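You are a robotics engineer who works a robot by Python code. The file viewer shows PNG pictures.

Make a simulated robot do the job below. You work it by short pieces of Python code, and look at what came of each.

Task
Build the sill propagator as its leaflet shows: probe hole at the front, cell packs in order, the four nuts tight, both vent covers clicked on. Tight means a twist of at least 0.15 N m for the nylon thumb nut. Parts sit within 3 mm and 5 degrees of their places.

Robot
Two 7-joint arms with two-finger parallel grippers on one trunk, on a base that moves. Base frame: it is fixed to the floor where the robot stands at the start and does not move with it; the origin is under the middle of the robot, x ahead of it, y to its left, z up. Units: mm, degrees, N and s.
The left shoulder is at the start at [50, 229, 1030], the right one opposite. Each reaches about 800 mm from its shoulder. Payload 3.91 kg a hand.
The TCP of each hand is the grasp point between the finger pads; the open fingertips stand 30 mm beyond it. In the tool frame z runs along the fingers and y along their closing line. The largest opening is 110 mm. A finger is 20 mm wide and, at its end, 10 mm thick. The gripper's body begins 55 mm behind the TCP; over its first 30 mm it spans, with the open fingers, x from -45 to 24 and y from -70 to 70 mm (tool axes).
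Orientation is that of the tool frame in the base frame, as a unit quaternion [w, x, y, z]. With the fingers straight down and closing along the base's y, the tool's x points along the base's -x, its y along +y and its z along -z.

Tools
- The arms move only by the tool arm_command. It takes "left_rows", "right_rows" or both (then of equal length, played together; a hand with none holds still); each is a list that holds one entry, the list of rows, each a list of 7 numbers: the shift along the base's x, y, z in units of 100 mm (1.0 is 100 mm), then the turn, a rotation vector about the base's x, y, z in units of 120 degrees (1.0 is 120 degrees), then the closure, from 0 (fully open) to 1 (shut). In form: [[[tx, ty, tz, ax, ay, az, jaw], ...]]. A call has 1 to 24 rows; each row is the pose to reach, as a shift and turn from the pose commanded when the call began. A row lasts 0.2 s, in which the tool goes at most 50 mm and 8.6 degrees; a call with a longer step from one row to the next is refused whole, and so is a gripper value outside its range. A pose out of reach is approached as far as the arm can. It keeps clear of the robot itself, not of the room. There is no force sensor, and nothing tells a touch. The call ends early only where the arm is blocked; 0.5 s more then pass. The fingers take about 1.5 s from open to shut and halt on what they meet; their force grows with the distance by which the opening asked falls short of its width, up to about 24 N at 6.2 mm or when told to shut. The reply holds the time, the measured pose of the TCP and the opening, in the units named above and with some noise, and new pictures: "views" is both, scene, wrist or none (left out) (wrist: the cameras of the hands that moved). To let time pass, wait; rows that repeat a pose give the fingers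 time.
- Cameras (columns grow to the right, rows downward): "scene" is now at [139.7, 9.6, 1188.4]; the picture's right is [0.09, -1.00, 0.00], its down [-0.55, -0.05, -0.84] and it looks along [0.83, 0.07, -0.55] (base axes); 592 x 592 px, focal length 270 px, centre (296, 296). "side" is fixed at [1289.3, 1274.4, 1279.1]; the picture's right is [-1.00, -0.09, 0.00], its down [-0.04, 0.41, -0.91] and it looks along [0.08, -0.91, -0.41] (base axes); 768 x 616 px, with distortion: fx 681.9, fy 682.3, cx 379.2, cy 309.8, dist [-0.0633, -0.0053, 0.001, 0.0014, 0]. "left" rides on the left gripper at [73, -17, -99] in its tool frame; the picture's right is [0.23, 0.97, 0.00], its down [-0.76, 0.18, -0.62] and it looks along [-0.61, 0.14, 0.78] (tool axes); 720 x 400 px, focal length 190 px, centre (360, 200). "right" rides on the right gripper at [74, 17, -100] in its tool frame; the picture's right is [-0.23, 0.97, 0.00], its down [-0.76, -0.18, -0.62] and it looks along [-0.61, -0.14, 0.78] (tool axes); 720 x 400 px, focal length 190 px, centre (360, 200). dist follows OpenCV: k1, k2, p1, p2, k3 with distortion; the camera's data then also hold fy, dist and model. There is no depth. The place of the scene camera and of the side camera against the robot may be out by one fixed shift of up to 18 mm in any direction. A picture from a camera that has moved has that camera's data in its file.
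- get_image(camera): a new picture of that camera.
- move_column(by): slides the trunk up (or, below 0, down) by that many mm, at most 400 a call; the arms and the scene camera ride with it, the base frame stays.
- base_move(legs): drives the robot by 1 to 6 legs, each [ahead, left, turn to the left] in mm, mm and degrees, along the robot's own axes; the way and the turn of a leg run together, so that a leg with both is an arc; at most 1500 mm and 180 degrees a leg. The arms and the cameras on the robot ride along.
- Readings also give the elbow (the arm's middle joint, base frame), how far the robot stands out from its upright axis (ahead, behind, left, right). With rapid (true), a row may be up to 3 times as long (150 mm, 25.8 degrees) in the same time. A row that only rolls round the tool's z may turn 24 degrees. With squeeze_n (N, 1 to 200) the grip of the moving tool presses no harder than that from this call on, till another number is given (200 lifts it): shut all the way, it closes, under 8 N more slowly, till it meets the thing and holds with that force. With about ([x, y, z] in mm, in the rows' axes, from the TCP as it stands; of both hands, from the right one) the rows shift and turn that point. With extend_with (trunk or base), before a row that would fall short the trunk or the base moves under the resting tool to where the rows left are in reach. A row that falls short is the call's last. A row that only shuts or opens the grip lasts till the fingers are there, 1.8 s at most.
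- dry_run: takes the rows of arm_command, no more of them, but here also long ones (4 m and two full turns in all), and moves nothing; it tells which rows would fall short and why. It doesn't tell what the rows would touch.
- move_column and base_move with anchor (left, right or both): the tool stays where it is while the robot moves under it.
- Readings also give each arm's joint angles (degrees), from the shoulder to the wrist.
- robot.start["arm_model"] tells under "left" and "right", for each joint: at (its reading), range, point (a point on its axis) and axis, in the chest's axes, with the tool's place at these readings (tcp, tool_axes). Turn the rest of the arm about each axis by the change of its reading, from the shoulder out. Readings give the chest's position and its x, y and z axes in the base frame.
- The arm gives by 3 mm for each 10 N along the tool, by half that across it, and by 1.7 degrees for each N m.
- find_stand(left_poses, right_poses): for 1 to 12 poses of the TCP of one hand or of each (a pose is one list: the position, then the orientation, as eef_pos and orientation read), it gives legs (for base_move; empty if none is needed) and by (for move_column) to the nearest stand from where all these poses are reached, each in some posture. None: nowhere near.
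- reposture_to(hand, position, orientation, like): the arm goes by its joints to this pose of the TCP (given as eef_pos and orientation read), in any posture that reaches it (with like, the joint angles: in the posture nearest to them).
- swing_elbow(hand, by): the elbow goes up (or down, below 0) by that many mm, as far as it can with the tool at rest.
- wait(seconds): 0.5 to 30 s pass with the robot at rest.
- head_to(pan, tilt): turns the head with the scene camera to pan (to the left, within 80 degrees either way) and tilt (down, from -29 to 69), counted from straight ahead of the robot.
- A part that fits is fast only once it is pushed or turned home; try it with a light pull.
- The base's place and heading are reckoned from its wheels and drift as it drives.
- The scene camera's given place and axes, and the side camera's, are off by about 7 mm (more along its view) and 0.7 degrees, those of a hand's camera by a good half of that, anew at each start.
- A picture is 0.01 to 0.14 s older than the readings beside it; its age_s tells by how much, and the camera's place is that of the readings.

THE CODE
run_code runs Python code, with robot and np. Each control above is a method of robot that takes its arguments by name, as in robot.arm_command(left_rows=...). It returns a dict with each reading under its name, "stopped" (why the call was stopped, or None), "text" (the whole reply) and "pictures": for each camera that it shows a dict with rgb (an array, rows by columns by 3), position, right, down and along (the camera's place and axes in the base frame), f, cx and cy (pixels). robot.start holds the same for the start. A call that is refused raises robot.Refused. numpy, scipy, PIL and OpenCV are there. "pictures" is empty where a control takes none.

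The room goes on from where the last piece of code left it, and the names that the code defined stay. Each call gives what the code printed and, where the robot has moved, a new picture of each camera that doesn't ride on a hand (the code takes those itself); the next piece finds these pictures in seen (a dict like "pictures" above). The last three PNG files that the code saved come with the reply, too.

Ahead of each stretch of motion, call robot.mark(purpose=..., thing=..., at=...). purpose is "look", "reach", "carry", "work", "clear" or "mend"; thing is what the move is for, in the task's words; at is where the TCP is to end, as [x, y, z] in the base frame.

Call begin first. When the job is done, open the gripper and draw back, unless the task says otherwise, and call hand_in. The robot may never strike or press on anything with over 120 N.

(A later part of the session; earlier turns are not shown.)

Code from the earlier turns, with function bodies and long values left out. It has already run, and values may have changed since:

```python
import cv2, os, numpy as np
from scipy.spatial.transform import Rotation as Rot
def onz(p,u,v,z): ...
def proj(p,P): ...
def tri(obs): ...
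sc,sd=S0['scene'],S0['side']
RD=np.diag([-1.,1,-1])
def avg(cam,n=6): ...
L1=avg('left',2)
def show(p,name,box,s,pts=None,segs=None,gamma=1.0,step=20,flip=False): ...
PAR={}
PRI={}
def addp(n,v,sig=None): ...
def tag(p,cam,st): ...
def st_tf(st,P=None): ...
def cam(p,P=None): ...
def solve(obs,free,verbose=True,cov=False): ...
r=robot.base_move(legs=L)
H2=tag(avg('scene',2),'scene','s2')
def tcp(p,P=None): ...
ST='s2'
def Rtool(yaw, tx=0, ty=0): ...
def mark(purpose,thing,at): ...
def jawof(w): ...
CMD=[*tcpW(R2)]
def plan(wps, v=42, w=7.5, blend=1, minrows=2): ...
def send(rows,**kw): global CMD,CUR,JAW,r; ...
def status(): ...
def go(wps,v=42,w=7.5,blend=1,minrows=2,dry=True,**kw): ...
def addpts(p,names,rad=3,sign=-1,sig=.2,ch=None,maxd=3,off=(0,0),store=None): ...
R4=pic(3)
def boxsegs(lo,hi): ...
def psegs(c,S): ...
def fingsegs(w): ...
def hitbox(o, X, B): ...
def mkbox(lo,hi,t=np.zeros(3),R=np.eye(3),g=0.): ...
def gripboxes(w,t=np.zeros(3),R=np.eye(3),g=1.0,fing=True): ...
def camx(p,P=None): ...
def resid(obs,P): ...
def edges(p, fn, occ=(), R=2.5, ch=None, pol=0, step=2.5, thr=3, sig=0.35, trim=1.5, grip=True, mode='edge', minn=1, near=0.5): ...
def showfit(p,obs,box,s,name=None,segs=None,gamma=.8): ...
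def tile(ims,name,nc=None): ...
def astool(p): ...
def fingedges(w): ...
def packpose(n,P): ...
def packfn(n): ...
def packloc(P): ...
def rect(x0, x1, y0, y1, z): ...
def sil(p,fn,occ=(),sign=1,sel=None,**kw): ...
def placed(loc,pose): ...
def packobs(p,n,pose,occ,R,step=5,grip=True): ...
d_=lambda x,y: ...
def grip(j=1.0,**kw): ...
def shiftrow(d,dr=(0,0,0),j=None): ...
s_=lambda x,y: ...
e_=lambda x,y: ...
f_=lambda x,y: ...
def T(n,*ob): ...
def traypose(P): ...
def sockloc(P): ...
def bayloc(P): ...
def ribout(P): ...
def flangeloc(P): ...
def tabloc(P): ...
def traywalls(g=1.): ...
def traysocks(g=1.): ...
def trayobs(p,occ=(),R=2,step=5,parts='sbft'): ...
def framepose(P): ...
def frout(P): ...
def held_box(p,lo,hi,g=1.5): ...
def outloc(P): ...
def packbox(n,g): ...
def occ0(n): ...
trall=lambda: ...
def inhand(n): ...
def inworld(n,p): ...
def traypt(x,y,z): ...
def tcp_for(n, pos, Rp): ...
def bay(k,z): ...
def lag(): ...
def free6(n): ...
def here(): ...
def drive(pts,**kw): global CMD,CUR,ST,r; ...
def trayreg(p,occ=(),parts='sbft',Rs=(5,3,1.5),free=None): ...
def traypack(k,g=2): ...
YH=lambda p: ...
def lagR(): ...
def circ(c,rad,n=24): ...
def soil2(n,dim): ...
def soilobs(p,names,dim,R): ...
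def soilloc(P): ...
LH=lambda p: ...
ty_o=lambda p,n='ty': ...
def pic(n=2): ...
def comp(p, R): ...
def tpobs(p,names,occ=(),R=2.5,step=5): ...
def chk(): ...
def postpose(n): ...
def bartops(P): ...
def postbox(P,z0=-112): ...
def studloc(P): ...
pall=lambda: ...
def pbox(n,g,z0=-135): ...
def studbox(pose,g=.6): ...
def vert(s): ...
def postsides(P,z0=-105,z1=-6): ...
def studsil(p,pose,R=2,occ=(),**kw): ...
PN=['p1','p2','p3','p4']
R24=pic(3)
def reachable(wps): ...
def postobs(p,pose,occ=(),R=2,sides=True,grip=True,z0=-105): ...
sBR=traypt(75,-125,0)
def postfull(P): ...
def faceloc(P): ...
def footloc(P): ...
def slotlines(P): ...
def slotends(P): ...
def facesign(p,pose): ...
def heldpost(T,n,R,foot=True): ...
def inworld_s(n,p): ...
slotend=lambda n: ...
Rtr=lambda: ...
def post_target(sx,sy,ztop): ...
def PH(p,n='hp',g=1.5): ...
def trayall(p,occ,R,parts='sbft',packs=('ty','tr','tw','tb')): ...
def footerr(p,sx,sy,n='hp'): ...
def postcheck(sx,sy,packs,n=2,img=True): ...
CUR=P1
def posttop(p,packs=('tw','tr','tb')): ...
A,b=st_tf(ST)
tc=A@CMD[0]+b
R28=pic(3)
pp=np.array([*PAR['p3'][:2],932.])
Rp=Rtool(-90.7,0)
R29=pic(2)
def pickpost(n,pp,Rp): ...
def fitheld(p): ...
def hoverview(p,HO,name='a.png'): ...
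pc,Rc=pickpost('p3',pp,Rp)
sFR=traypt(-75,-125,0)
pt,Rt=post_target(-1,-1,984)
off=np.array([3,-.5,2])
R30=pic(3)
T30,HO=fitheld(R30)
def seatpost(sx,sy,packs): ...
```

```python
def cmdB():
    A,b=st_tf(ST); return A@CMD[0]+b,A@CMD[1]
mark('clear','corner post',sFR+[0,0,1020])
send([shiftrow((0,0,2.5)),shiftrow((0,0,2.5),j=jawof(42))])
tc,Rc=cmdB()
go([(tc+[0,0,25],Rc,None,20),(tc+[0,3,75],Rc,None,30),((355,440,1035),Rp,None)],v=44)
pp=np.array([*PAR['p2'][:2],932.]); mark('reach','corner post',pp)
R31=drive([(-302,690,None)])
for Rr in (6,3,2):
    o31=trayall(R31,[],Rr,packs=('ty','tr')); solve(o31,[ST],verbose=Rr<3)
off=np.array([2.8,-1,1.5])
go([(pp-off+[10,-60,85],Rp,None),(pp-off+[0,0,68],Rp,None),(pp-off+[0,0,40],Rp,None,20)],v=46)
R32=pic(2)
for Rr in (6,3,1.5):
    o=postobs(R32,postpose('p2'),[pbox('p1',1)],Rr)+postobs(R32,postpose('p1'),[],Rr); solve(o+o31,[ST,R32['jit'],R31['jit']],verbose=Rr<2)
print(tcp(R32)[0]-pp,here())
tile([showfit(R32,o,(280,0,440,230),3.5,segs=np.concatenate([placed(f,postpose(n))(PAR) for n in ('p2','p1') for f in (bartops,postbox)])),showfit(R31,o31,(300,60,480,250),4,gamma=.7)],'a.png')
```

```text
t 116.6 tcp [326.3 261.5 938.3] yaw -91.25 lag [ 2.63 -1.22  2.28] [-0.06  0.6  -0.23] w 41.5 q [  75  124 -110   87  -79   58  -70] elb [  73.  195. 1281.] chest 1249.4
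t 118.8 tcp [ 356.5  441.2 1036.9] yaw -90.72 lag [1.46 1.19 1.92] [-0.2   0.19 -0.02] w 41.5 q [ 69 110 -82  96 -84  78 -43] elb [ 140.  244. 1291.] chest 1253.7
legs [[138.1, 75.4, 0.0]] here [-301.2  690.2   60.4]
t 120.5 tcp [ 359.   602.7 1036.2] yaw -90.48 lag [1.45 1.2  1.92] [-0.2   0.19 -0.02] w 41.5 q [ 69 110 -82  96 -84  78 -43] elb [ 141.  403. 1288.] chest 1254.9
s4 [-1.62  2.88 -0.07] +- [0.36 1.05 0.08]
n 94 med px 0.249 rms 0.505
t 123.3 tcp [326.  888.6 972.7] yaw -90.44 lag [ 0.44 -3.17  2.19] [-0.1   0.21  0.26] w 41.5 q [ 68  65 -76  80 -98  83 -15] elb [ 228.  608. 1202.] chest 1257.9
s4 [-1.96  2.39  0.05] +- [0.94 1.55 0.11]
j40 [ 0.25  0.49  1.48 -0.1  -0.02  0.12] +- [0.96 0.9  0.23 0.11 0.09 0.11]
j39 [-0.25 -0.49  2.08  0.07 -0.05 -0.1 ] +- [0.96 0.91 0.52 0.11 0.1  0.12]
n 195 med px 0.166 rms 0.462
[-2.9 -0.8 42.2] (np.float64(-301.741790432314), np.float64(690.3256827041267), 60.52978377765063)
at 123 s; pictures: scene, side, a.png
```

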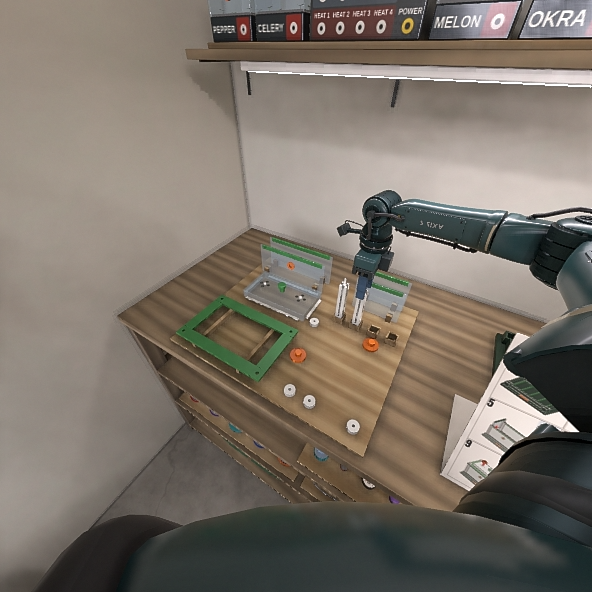

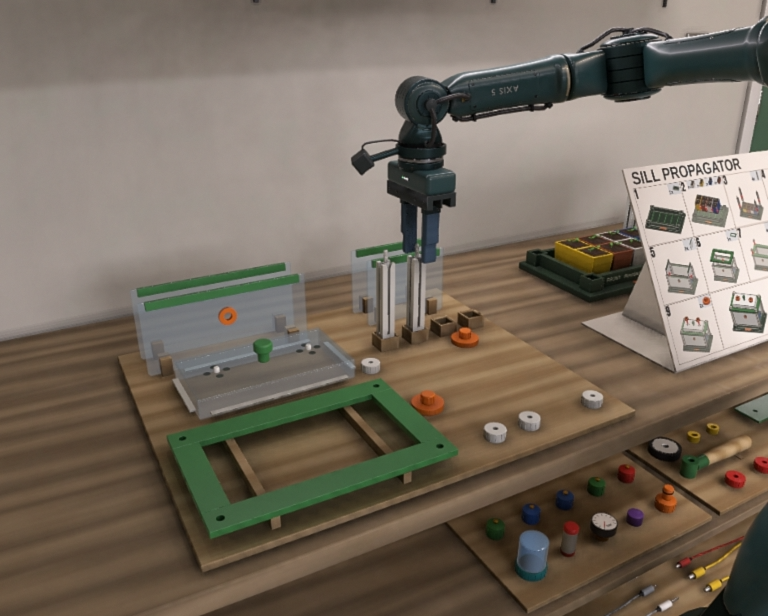

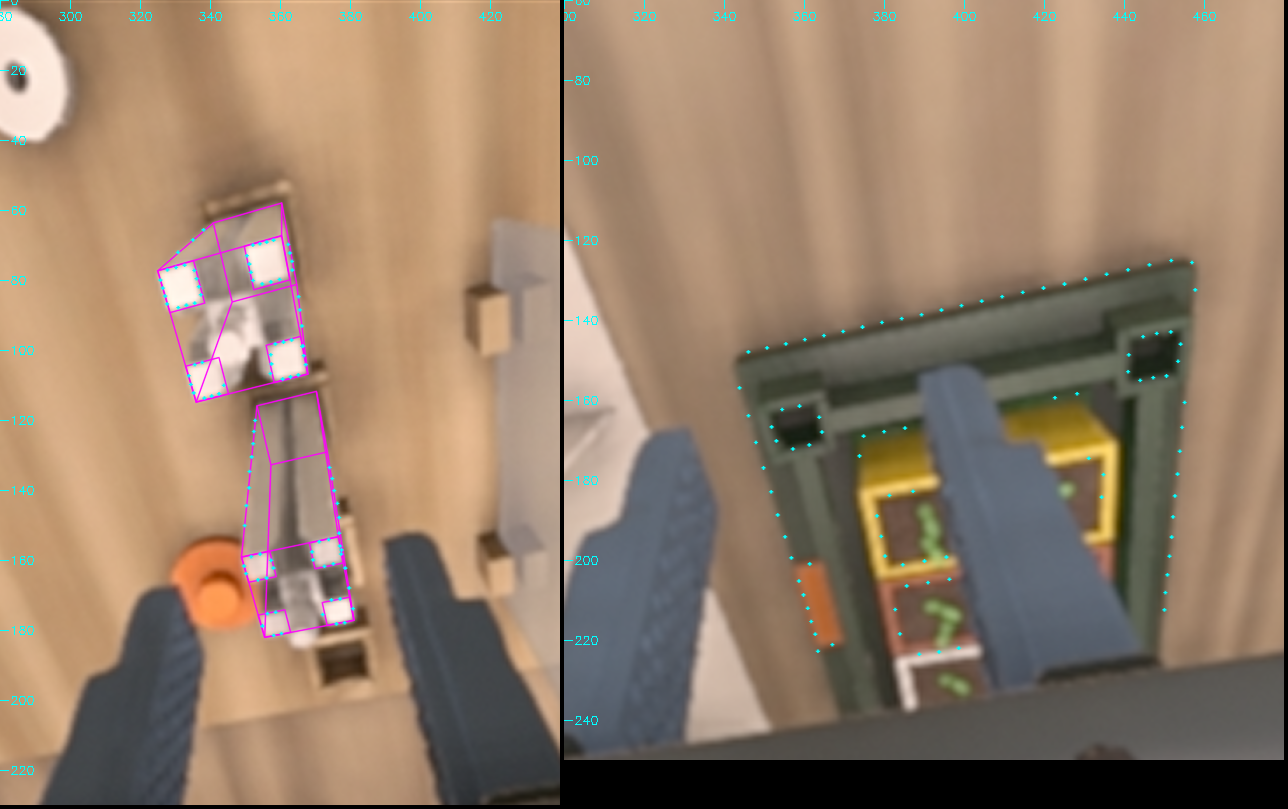

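```python
pc,Rc=pickpost('p2',pp,Rp)
sBL=traypt(75,125,0); mark('carry','corner post',sBL+[0,0,939])
pt,Rt=post_target(1,1,984); off=np.array([2,-1,2])
go([(pc+[0,0,30],Rc,None,16),(pc+[0,-15,75],Rc,None),((345,730,1015),Rp,None),(pt+[-15,40,40],Rt,None),(pt-off+[0,0,22],Rt,None,30),(pt-off,Rt,None,14)],v=48)
R33=pic(3); T33,HO=fitheld(R33)
for Rr in (5,3,2):
    o=trayall(R33,PH(R33),Rr,packs=('ty','tr')); solve(o,[R33['jit']],verbose=Rr<3)
footerr(R33,1,1); hoverview(R33,HO); showfit(R33,o,(160,60,420,250),3,'b.png',gamma=.7);
```

```text
t 124.6 tcp [329.  890.7 930.8] yaw -90.94 lag [ 1.41 -2.77  2.46] [-0.38  0.38  0.14] w 41.5 q [ 64  62 -77  75 -99  78 -16] elb [ 223.  620. 1191.] chest 1257.9
t 125.3 tcp [328.  892.  930.3] yaw -91.07 lag [ 0.34 -1.42  1.92] [-0.16  0.21  0.01] w 19.5 q [ 64  62 -77  76 -99  77 -16] elb [ 226.  617. 1186.] chest 1257.8
[ -1.2   0.3 -13.1  -0.   -0.   89.9]
t 128.7 tcp [481.9 514.6 973.4] yaw -91.01 lag [ 1.61 -1.05  4.54] [-0.4   0.2   0.03] w 19.5 q [ 55  92 -82  47 -71  72 -77] elb [ 197.  473. 1250.] chest 1251.7
hp [  0.77   0.29 -14.69  -0.25  -0.04  89.7 ] +- [0.4  0.14 0.57 0.15 0.09 0.27]
n 67 med px 0.095 rms 0.183
j41 [-1.03 -0.75  0.25  0.13 -0.02 -0.12] +- [0.49 0.47 0.32 0.1  0.1  0.06]
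n 107 med px 0.172 rms 0.312
foot - socket top [-2.1  0.3 16.4] tilt [-0.4  0.3 -0.3]
at 129 s; pictures: scene, side, a.png, b.png
```

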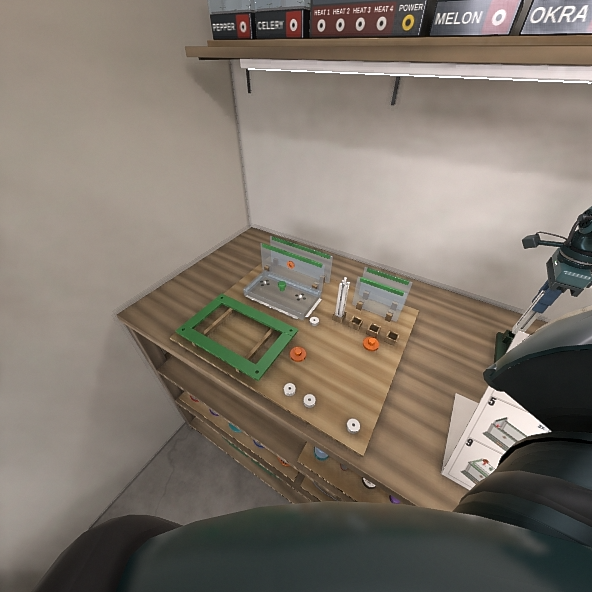

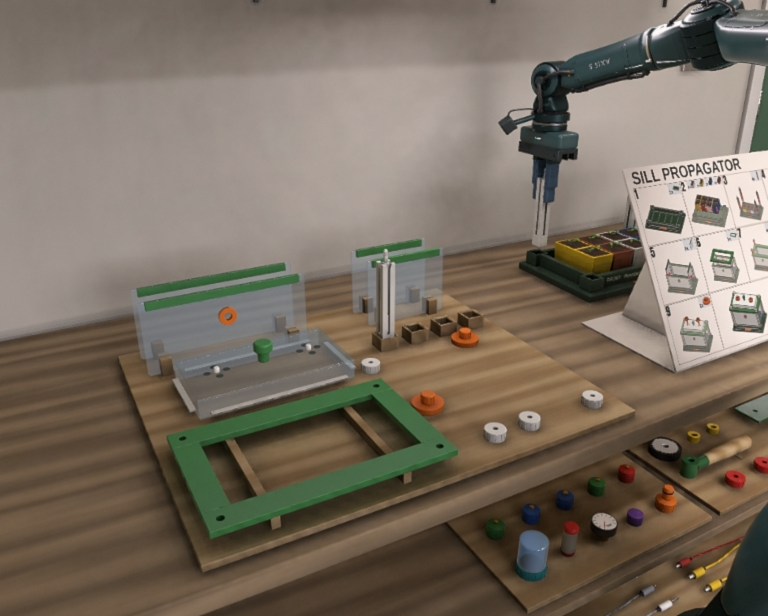

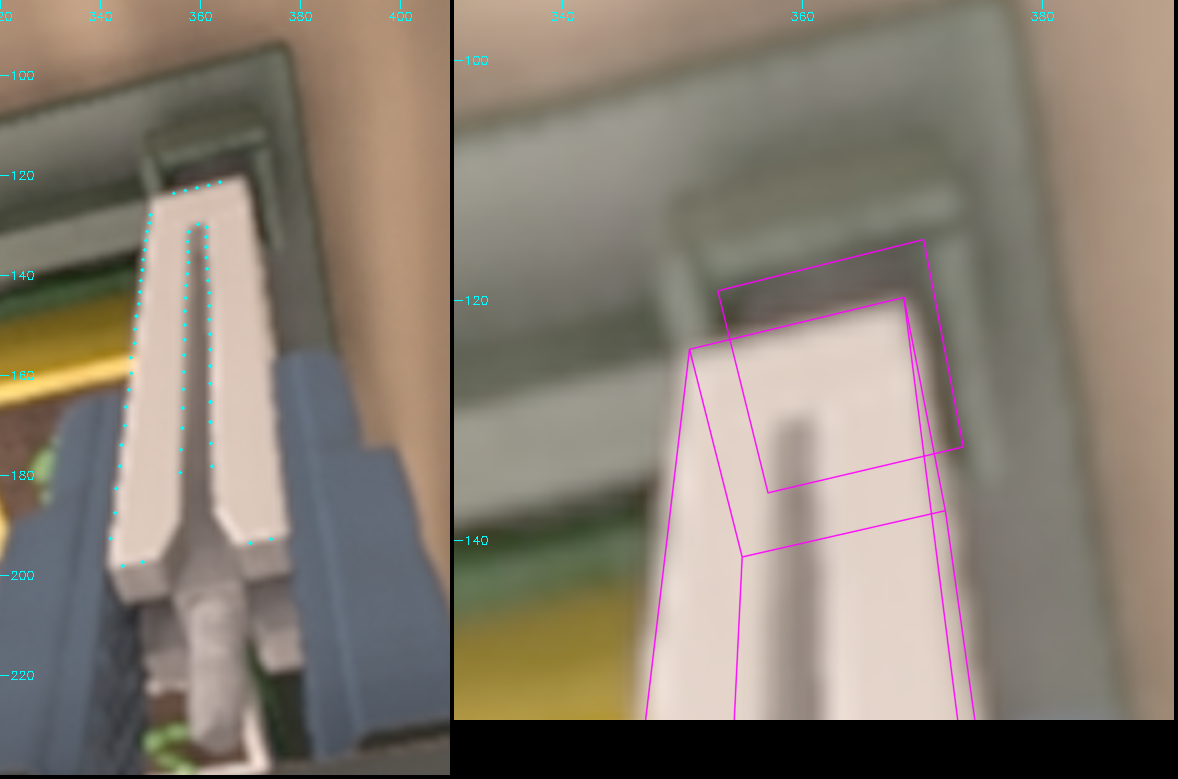

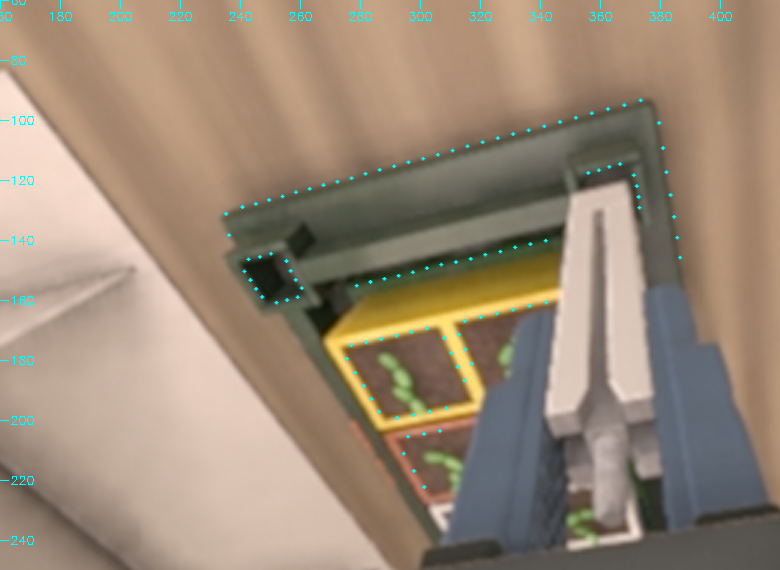

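```python
P5=seatpost(1,1,('ty','tr'))
```

```text
t 130.8 tcp [484.1 514.9 938.3] yaw -91.09 lag [2.33 0.49 9.79] [ 0.08  0.29 -0.33] w 19.5 q [ 51  88 -85  41 -63  67 -81] elb [ 204.  493. 1235.] chest 1253.0
tcp [482.8 513.5 937.8] post top [483.1 514.1 952.4] in hand z -14.66
socket [482.6 513.3 951. ]
at 131 s; pictures: scene, side, a.png
```

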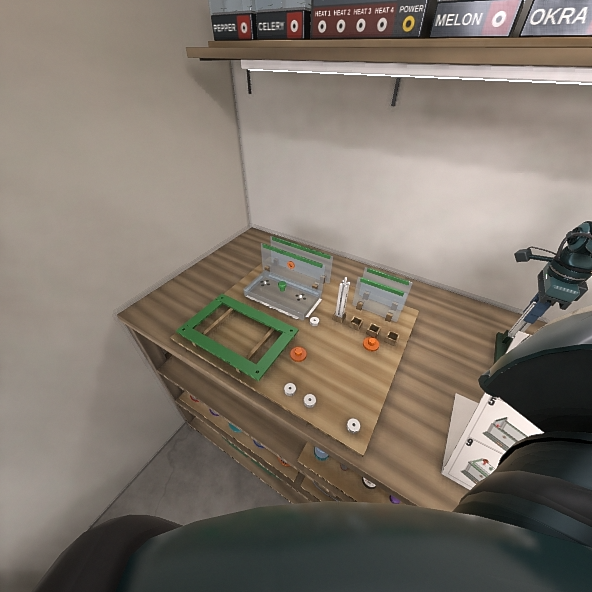

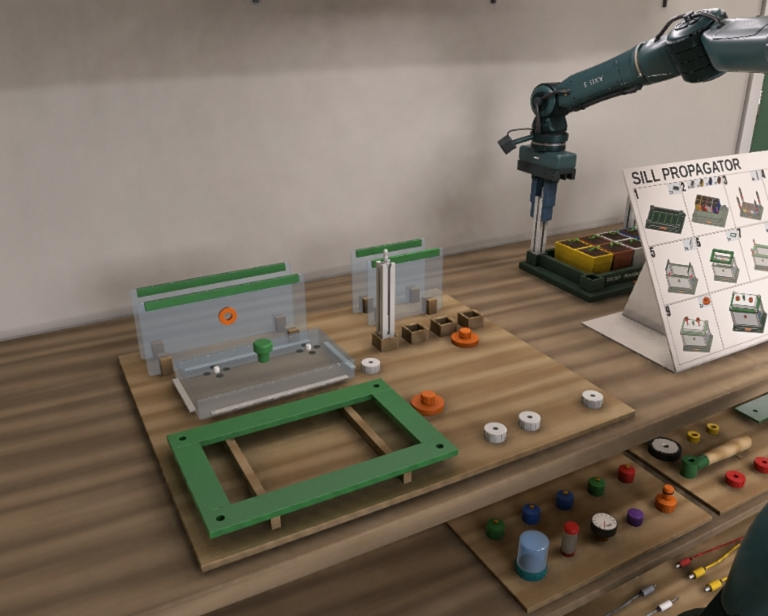

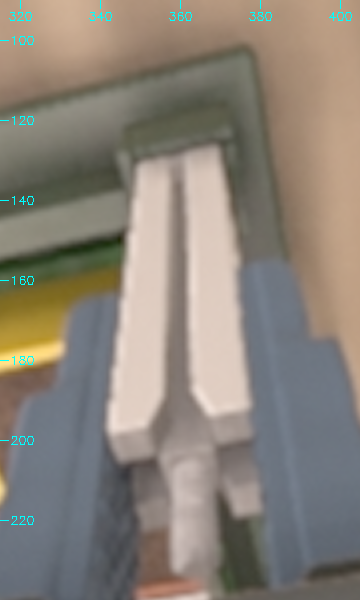

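```python
mark('clear','corner post',sBL+[0,0,1020])
send([shiftrow((0,0,6)),shiftrow((0,0,6),j=jawof(42))])
tc,Rc=cmdB(); pp=np.array([*PAR['p1'][:2],932.]); off=np.array([1,-2,2])
mark('reach','corner post',pp)
go([(tc+[0,0,25],Rc,None,20),(tc+[0,3,75],Rc,None,30),(pp-off+[15,-70,85],Rp,None),(pp-off+[0,0,68],Rp,None),(pp-off+[0,0,40],Rp,None,20)],v=46)
R34=pic(3); SD34=tag(avg('side',4),'side',None)
for Rr in (5,3,1.5):
    o=postobs(R34,postpose('p1'),[],Rr)+addpts(R34,['n4'],rad=5,maxd=5); solve(o,[R34['jit']],verbose=Rr<2)
print(tcp(R34)[0]-pp)
addp('qBL',[*traypt(75,125,950.5),0,0,PAR['tray'][2]],[3,3,3,2,2,2])
tile([showfit(R34,o,(280,0,560,230),3,segs=np.concatenate([placed(f,postpose('p1'))(PAR) for f in (bartops,postbox)])),showfit(SD34,[],(515,160,565,270),7,gamma=.7,segs=np.concatenate([placed(f,free6('qBL'))(PAR) for f in (postfull,studloc)]))],'a.png')
```

```text
t 131.8 tcp [485.1 514.5 937.1] yaw -90.62 lag [3.35 0.04 2.6 ] [0.07 0.28 0.13] w 41.5 q [ 51  88 -85  41 -63  68 -82] elb [ 204.  493. 1235.] chest 1252.6
t 135.4 tcp [325.7 945.7 973.9] yaw -90.75 lag [-2.18  0.92  3.88] [-0.1   0.15 -0.05] w 41.5 q [  68   54  -70   69 -102   87  -16] elb [ 223.  667. 1183.] chest 1252.3
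n4 [308.5  87.8] [-2. -1.] ; 
n4 [306.6  86.8] [-0.2  0.1] ; 
n4 [306.6  86.8] [-0.2  0.1] ; 
j43 [ 0.91 -1.28  0.27 -0.06 -0.16 -0.03] +- [0.29 0.46 0.39 0.11 0.08 0.12]
n 46 med px 0.191 rms 0.263
[-2.3  1.6 42.1]
at 135 s; pictures: scene, side, a.png
```

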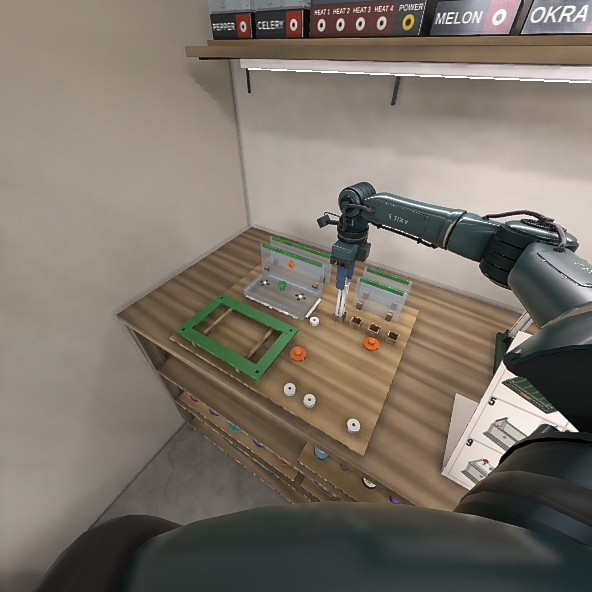

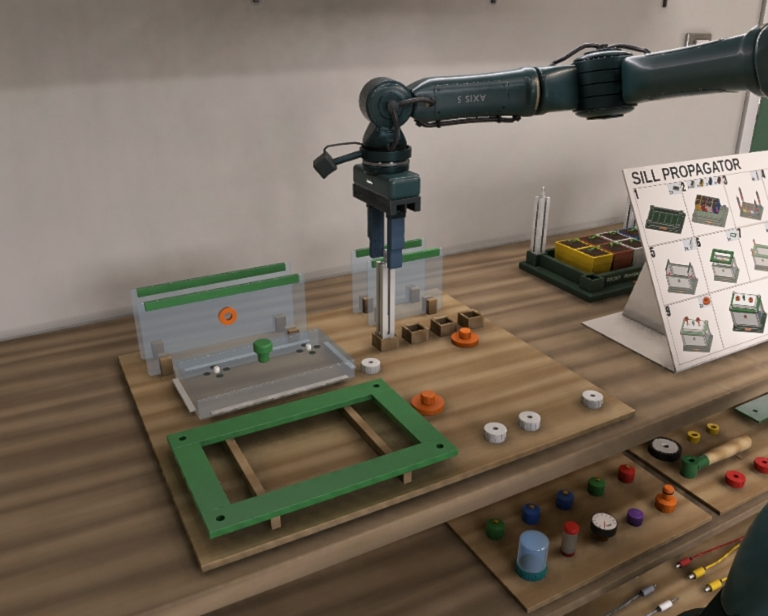

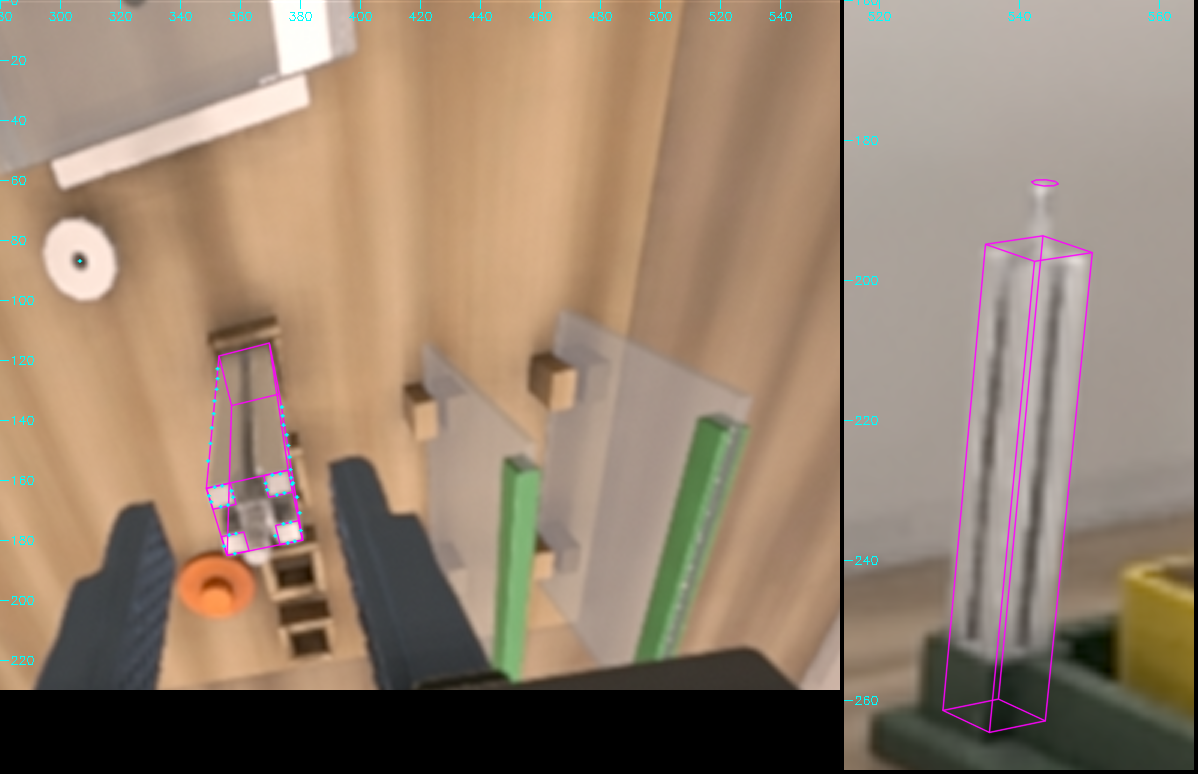

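```python
pc,Rc=pickpost('p1',pp,Rp)
sFL=traypt(-75,125,0); mark('carry','corner post',sFL+[0,0,939])
pt,Rt=post_target(-1,1,984); off=np.array([2,-1,2.5])
go([(pc+[0,0,30],Rc,None,16),(pc+[0,-15,75],Rc,None),((340,730,1015),Rp,None),(pt+[5,40,40],Rt,None),(pt-off+[0,0,22],Rt,None,30),(pt-off,Rt,None,14)],v=48)
R35=pic(3); T35,HO=fitheld(R35)
for Rr in (5,3,2):
    OCC=[mkbox((-10,-10,-134),(10,10,18),*free6('qBL')(PAR),2)]
    o=trayall(R35,PH(R35)+OCC,Rr,packs=('ty','tr')); solve(o,[R35['jit']],verbose=Rr<3)
footerr(R35,-1,1); hoverview(R35,HO)
```

```text
t 136.6 tcp [330.6 945.  930.9] yaw -90.63 lag [0.53 1.85 3.03] [-0.1   0.18 -0.01] w 41.5 q [  64   52  -71   64 -103   82  -18] elb [ 219.  670. 1166.] chest 1252.3
t 137.4 tcp [330.5 945.  930.7] yaw -90.62 lag [0.42 1.9  2.84] [-0.1  0.2 -0. ] w 19.7 q [  64   52  -71   64 -103   82  -18] elb [ 219.  670. 1166.] chest 1252.3
[ -2.3   0.3 -12.7   0.1  -0.2  89.9]
t 140.9 tcp [330.3 519.1 973.1] yaw -91.18 lag [ 0.02 -0.54  4.23] [-0.28  0.38 -0.14] w 19.7 q [ 60 118 -94  98 -79  59 -53] elb [ 115.  385. 1315.] chest 1253.6
hp [ -0.59   0.34 -14.36  -0.18   0.33  89.8 ] +- [0.41 0.15 0.57 0.15 0.1  0.27]
n 67 med px 0.081 rms 0.172
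j44 [ 0.6   2.32  1.87 -0.13  0.18 -0.05] +- [0.33 0.38 0.25 0.08 0.07 0.05]
n 152 med px 0.109 rms 0.225
foot - socket top [-3.7  4.  17.3] tilt [-0.2  1.1 -0.3]
at 141 s; pictures: scene, side, a.png
```

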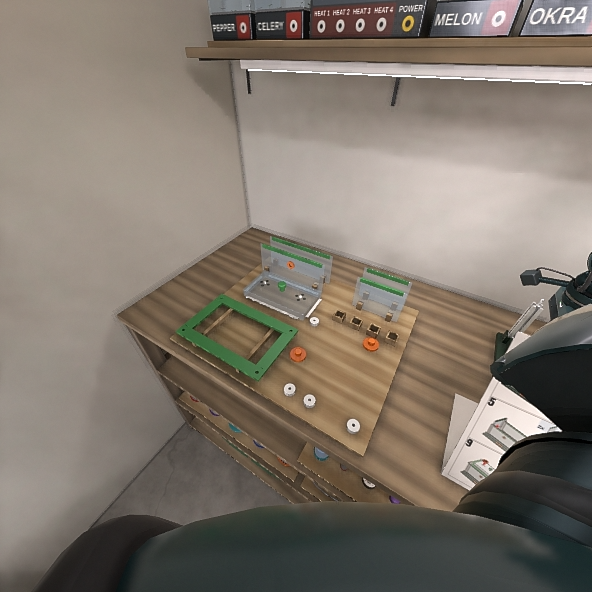

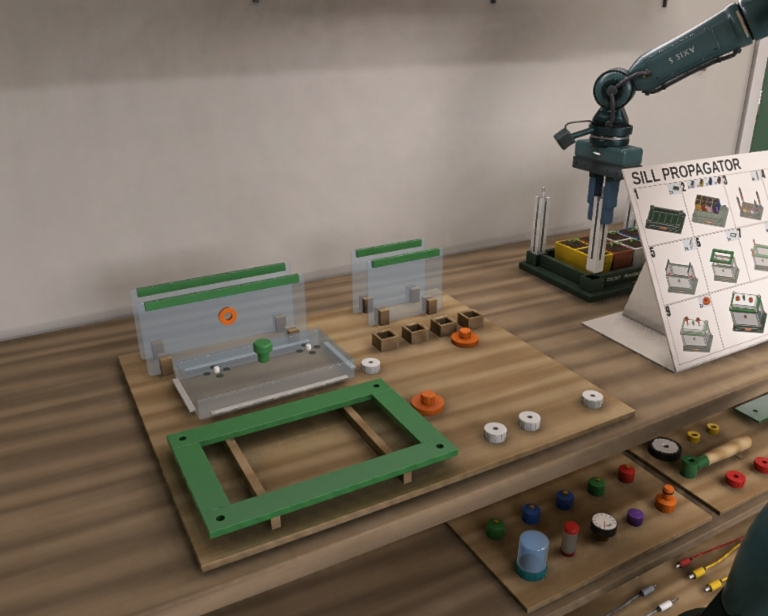

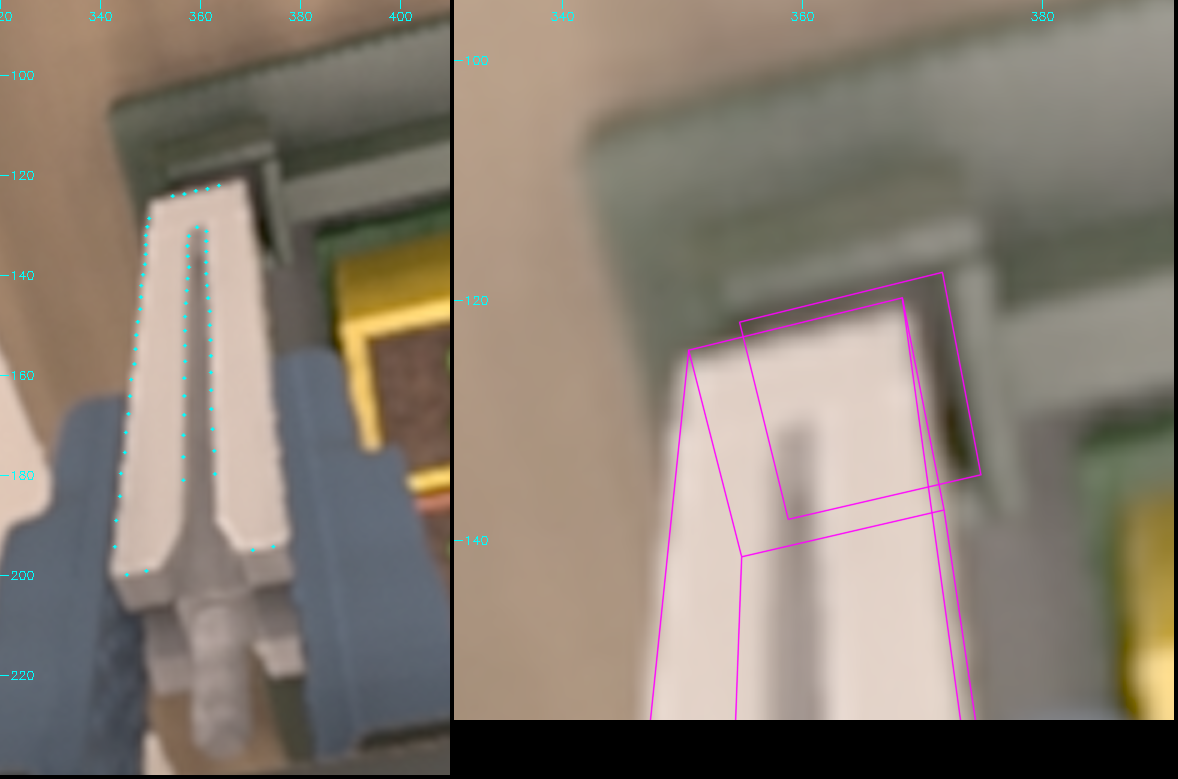

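```python
pt,Rt=post_target(-1,1,977); pc,Rc=comp(pt,Rt)
go([(pc+[0,0,5],Rc,None,5),(pc,Rc,None,4)])
p=pic(2)
for Rr in (5,3,2):
    o=trayall(p,PH(p)+OCC,Rr,packs=('ty','tr')); solve(o,[p['jit']],verbose=False)
d=footerr(p,-1,1)
assert max(abs(d[:2]))<3
pt,Rt=post_target(-1,1,949); pc,Rc=comp(pt,Rt)
go([(pc+[0,0,25],Rc,None,3),(pc+[0,0,14],Rc,None,5),(pc,Rc,None,7)])
P6=pic(2); posttop(P6,('ty','tr')); print(sFL); show(P6,'a.png',(315,90,405,240),4,gamma=.6);
```

```text
t 142.3 tcp [333.4 515.9 961. ] yaw -90.61 lag [1.72 0.77 4.46] [-0.18  0.08  0.15] w 19.7 q [ 61 118 -96  97 -79  56 -54] elb [ 115.  384. 1314.] chest 1253.6
foot - socket top [ 1.4 -0.8  4.7] tilt [ 0.2 -0.2  0.2]
t 143.9 tcp [332.3 518.1 938.1] yaw -91.21 lag [1.53 1.89 9.22] [ 0.13  0.34 -0.25] w 19.7 q [  60  115 -100   95  -78   52  -53] elb [ 126.  393. 1306.] chest 1253.9
tcp [331.9 518.2 938.5] post top [332.1 517.5 952.9] in hand z -14.4
[332.6 516.3   0. ]
at 144 s; pictures: scene, side, a.png
```

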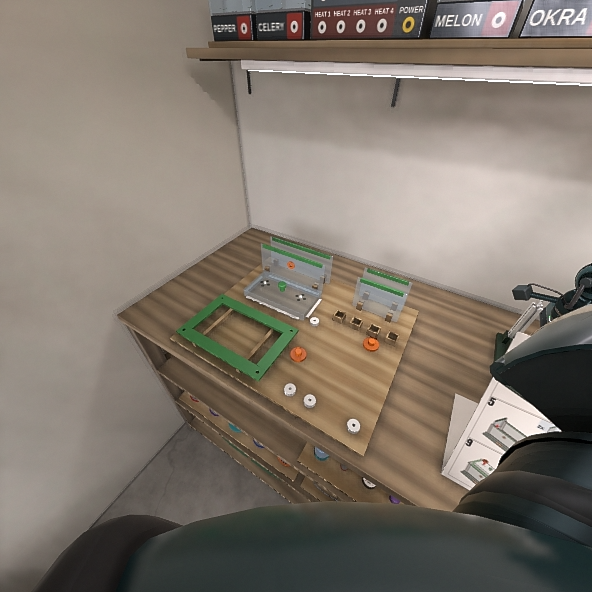

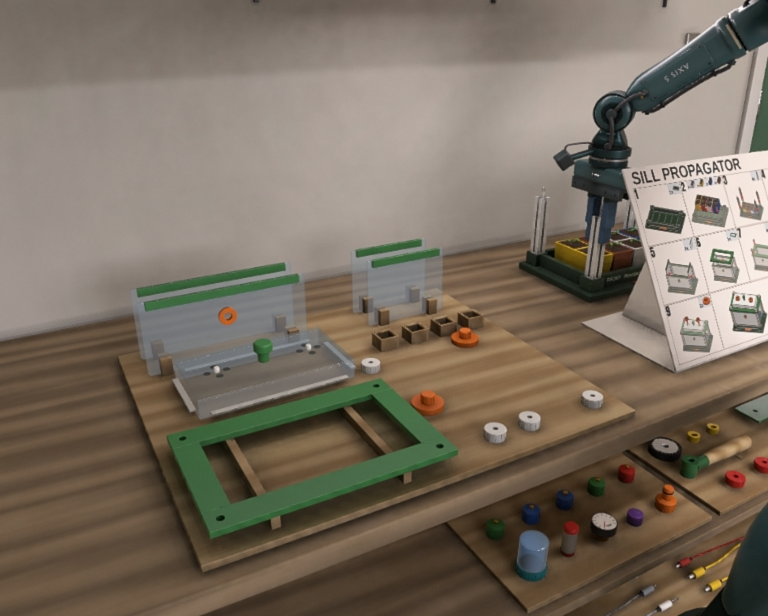

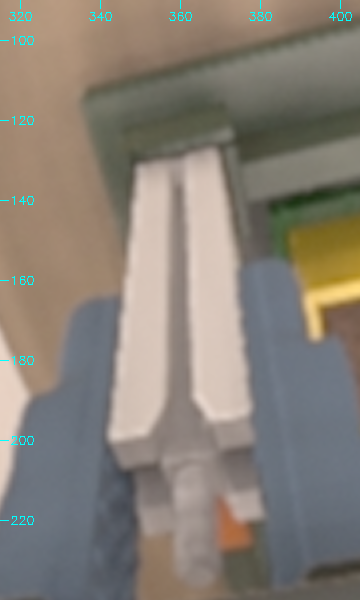

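```python
addp('gd',[120,111,70,61,3.5,12,110],[3,3,3,3,1,3,3])   # long glass half, long strip half, short glass half, short strip half, strip half thick, strip height, glass height
addp('LF',[407,1156,918,0,0,-.7],[5,8,4,.2,2,1]); addp('LB',[461,1156,918,0,0,-.7],[5,8,4,.2,2,1])
addp('SF',[406,861,918,0,0,-.7],[5,8,4,.2,2,1]); addp('SB',[461,860,918,0,0,-.7],[5,8,4,.2,2,1])
def striploc(long): 
    def f(P): g=P['gd']; l=g[1] if long else g[3]; return boxsegs((-g[4],-l,-g[5]),(g[4],l,0))
    return f
def glassloc(long):
    def f(P): g=P['gd']; l=g[0] if long else g[2]; C=[(0,-l,0),(0,l,0),(0,l,-g[6]),(0,-l,-g[6])]; return np.array([[C[i],C[(i+1)%4]] for i in range(4)],float)
    return f
def pansegs(n,pose=None): return np.concatenate([placed(f(n[0]=='L'),pose or free6(n))(PAR) for f in (striploc,glassloc)])
PANS=('LF','LB','SF','SB'); SD35=tag(avg('side',4),'side',None)
S=np.concatenate([pansegs(n) for n in PANS])
tile([showfit(SD35,[],(125,230,455,385),4.4,segs=S)],'a.png')
tile([showfit(R4,[],(190,70,720,250),2.7,segs=S),showfit(R34,[],(400,90,560,230),4,segs=np.concatenate([pansegs(n) for n in PANS[2:]]))],'b.png',1)
```

```text
at 144 s; pictures: a.png, b.png
```

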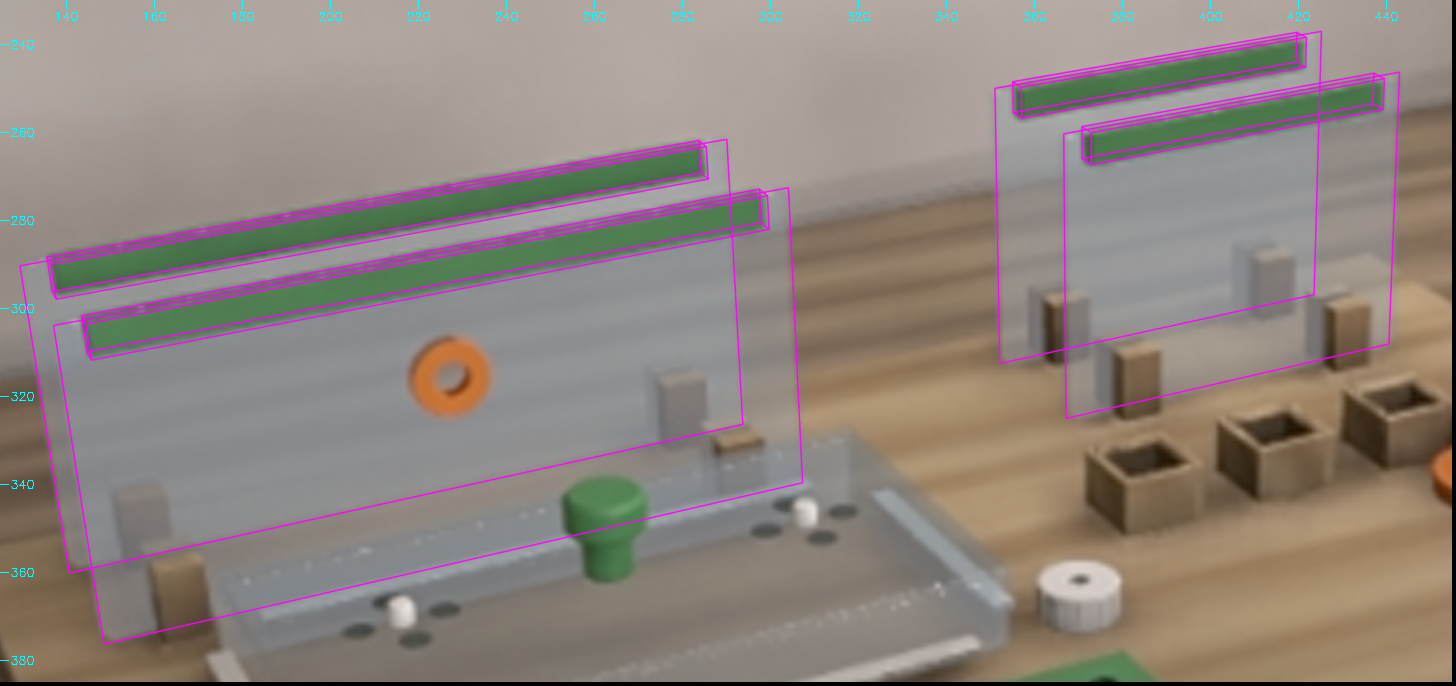

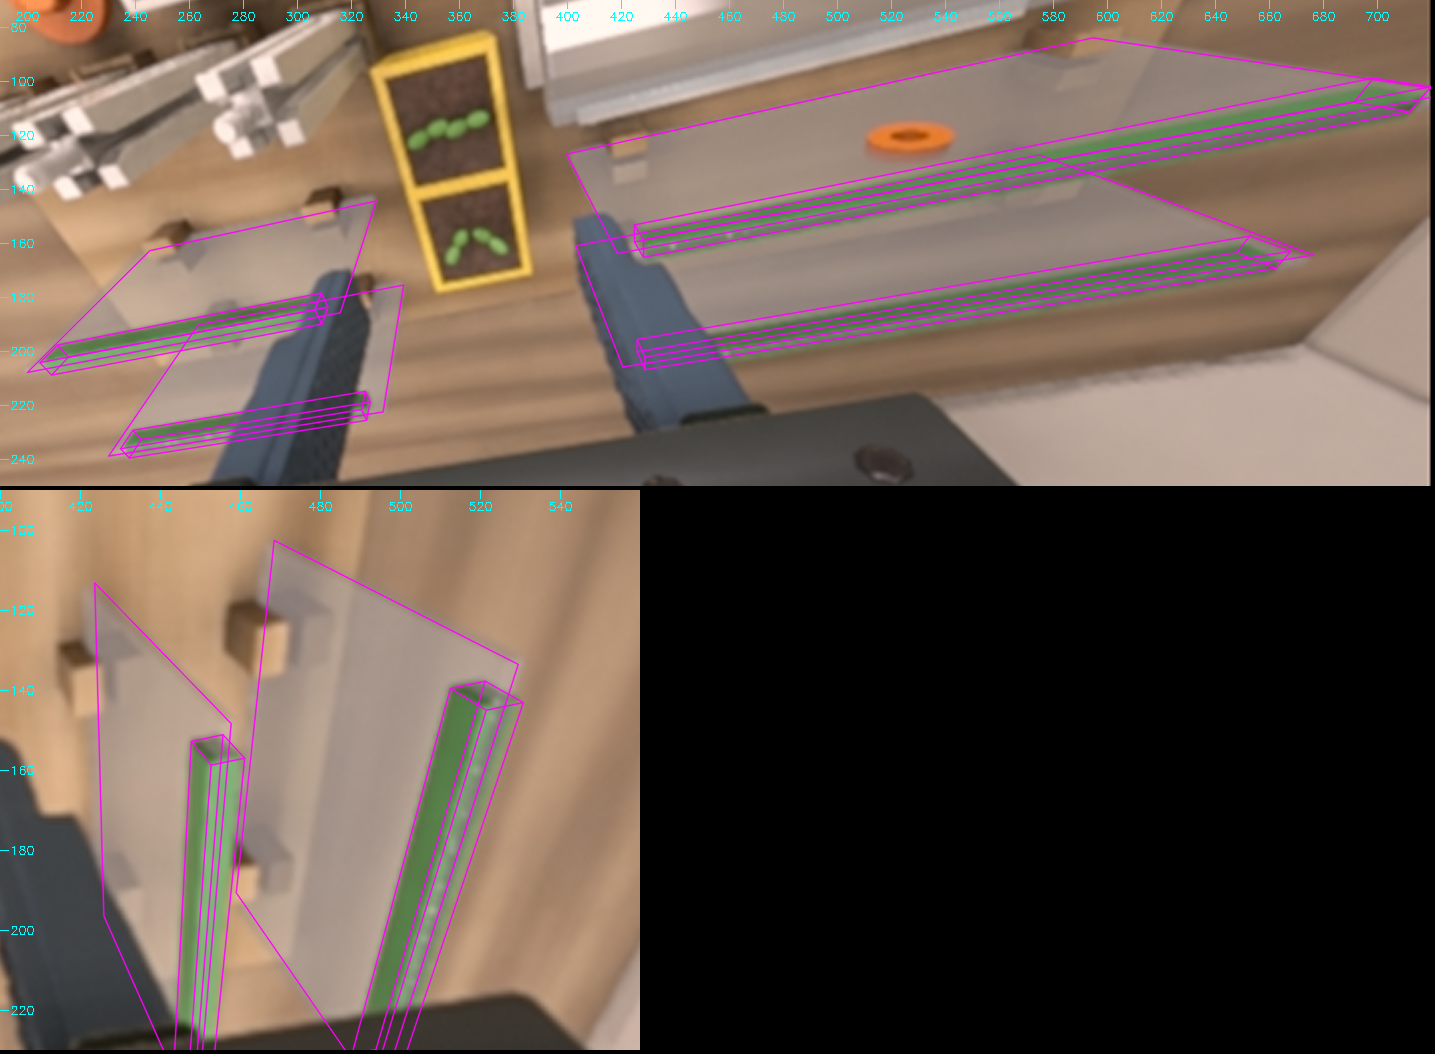

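```python
GRN=(-.6,1,-.4); GLS=(-1,0,1)
def glassbox(long):
    def f(P): g=P['gd']; l=g[0] if long else g[2]; return boxsegs((-1.5,-l,-g[6]),(1.5,l,0))
    return f
def panobs(p,long,pose,occ=(),R=2,glass=True,grip=True,step=5):
    o=sil(p,placed(striploc(long),pose),occ,R=R,ch=GRN,step=step,thr=2,sig=.4,grip=grip,trim=1)
    if glass: o+=sil(p,placed(glassbox(long),pose),occ,R=R,ch=GLS,step=step,thr=1.5,sig=.5,grip=grip,sel=lambda s:s[:,2].min()<pose(PAR)[0][2]-50 if not p.get('tool') else True)
    return o
def panbox(n,g=1): l=PAR['gd'][0 if n[0]=='L' else 2]; return mkbox((-3.5,-l,-110),(3.5,l,0),*free6(n)(PAR),g)
for Rr in (2.5,1.5):
    GO=[]
    for n in PANS:
        oth=[panbox(m) for m in PANS if m!=n]
        GO+=panobs(SD35,n[0]=='L',free6(n),[],Rr,glass=False)+panobs(H2,n[0]=='L',free6(n),[pbox(m,2) for m in PN],Rr,glass=False)
        GO+=panobs(R4,n[0]=='L',free6(n),[pbox(m,2) for m in PN],Rr,glass=n[1]=='F')
        if n[0]=='S':
            for p in (R34,R24): GO+=panobs(p,False,free6(n),[],Rr)
    solve(GO,list(PANS)+['gd'],verbose=Rr<2)
```

```text
LF [ 410.53 1158.15  915.58    0.13    1.53   -0.56] +- [0.09 0.32 0.12 0.08 0.13 0.07]
LB [ 458.35 1156.53  918.47    0.11    3.44   -0.54] +- [0.22 0.4  0.16 0.11 1.57 0.17]
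SF [406.49 860.7  915.89   0.07   1.51  -0.57] +- [0.09 0.18 0.17 0.12 0.11 0.08]
SB [462.31 859.8  915.59   0.06   1.41  -0.43] +- [0.18 0.15 0.2  0.12 0.18 0.12]
gd [121.36 109.89  70.28  60.32   3.83   9.94 108.44] +- [0.31 0.27 0.11 0.14 0.05 0.12 0.6 ]
n 696 med px 0.178 rms 0.313
at 144 s; pictures: none, as the robot has not moved
```

```python
H5=tag(avg('scene',2),'scene',ST); sc0=dict(sc); sc0['rgbf']=sc['rgb'].astype(np.float32); tag(sc0,'scene',None)
tile([show(H5,None,(175,30,295,110),6),show(sc0,None,(205,40,305,110),6)],'a.png')
cH5=cam(H5); c0=cam(sc0); cS=cam(SD35)
print('lamp end',tri([(cH5,242,70),(c0,228,73)]),'shelf corner',tri([(cH5,186.5,54),(c0,217,70)]))
print('leaflet TL',tri([(c0,235.1,163.6),(cS,622.4,168.6)]))
print('wall', onz(cH5,118,316,802), onz(cH5,250,227,802), onz(cam(L1),432,142,0),onz(cam(L1),404,10,0))
print(r['left_eef_pos'],r['left_joint angles'],r['stands out'])
```

```text
lamp end (array([ 440.8, 1311.6, 1360. ]), [0.1, 0.1]) shelf corner (array([ 439.3, 1486.5, 1387.9]), [0.6, 0.6])
leaflet TL (array([ 215.3,  613. , 1064.7]), [0.6, 0.6])
wall [   0.6 1513.2  802. ] [ 648.3 1523.9  802. ] [  59.6 1539.1    0. ] [-695.8 1569.6    0. ]
[1078.4, 1254.0, 1257.1] [140.6, -12.0, 104.7, 103.4, 41.7, 79.6, 0.2] [384.0, 295.0, 578.0, 697.0]
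at 144 s; pictures: a.png
```

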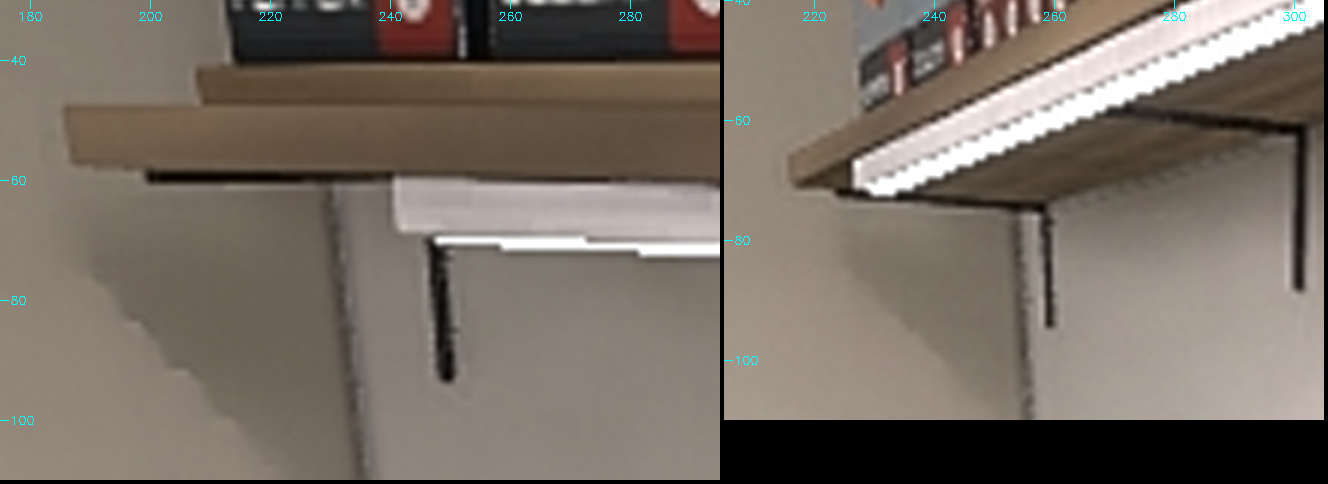

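```python
mark('clear','corner post',sFL+[0,0,1020])
send([shiftrow((0,0,6)),shiftrow((0,0,6),j=jawof(42))])
tc,Rc=cmdB()
rows=plan([(tc+[0,0,25],Rc,None,15),(tc+[0,3,75],Rc,None,20),((385,640,1040),Rtool(-90.6),jawof(30),22)])
n=len(rows); print(n)
Cx=np.array(r['chest axes']).T; dl=Cx@np.array([-123,-83,-437.])/100
s=np.arange(1,n+1)/n; s=s*s*(3-2*s)*.6+.4*s
lrows=[[*map(float,dl*k),0,0,0,0] for k in s]; print(np.max(np.diff(s))*np.linalg.norm(dl))
d=robot.dry_run(left_rows=[lrows],right_rows=[rows]); print(d['text'])
if 'every row' in d['text']:
    send(rows,left_rows=[lrows])
    A,b=st_tf(ST); print('left hand',A@r['left_eef_pos']+b,'elbow',A@r['left_elbow']+b,r['left_joint angles'],r['stands out'],here())
```

```text
t 144.7 tcp [333.2 516.5 938.5] yaw -91.28 lag [2.46 0.31 3.6 ] [-0.31  0.06 -0.32] w 41.6 q [ 60 115 -99  96 -79  52 -52] elb [ 122.  390. 1309.] chest 1253.5
12
0.49675573944272056
every row is in reach
t 147.8 tcp [ 387.5  639.2 1043.8] yaw -90.85 lag [ 2.53 -0.76  3.84] [-0.1   0.34 -0.25] w 30.4 q [ 61 102 -71  88 -84  81 -42] elb [ 172.  436. 1279.] chest 1252.1
left hand [-549.4 1046.9  822.3] elbow [-348.7 1128.1 1224.7] [87.6, 3.3, 146.6, 124.4, 132.3, 48.5, -65.5] [421.0, 295.0, 493.0, 686.0] (np.float64(-301.1584873532985), np.float64(689.2167383781974), 60.52978377765063)
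at 148 s; pictures: scene, side
```

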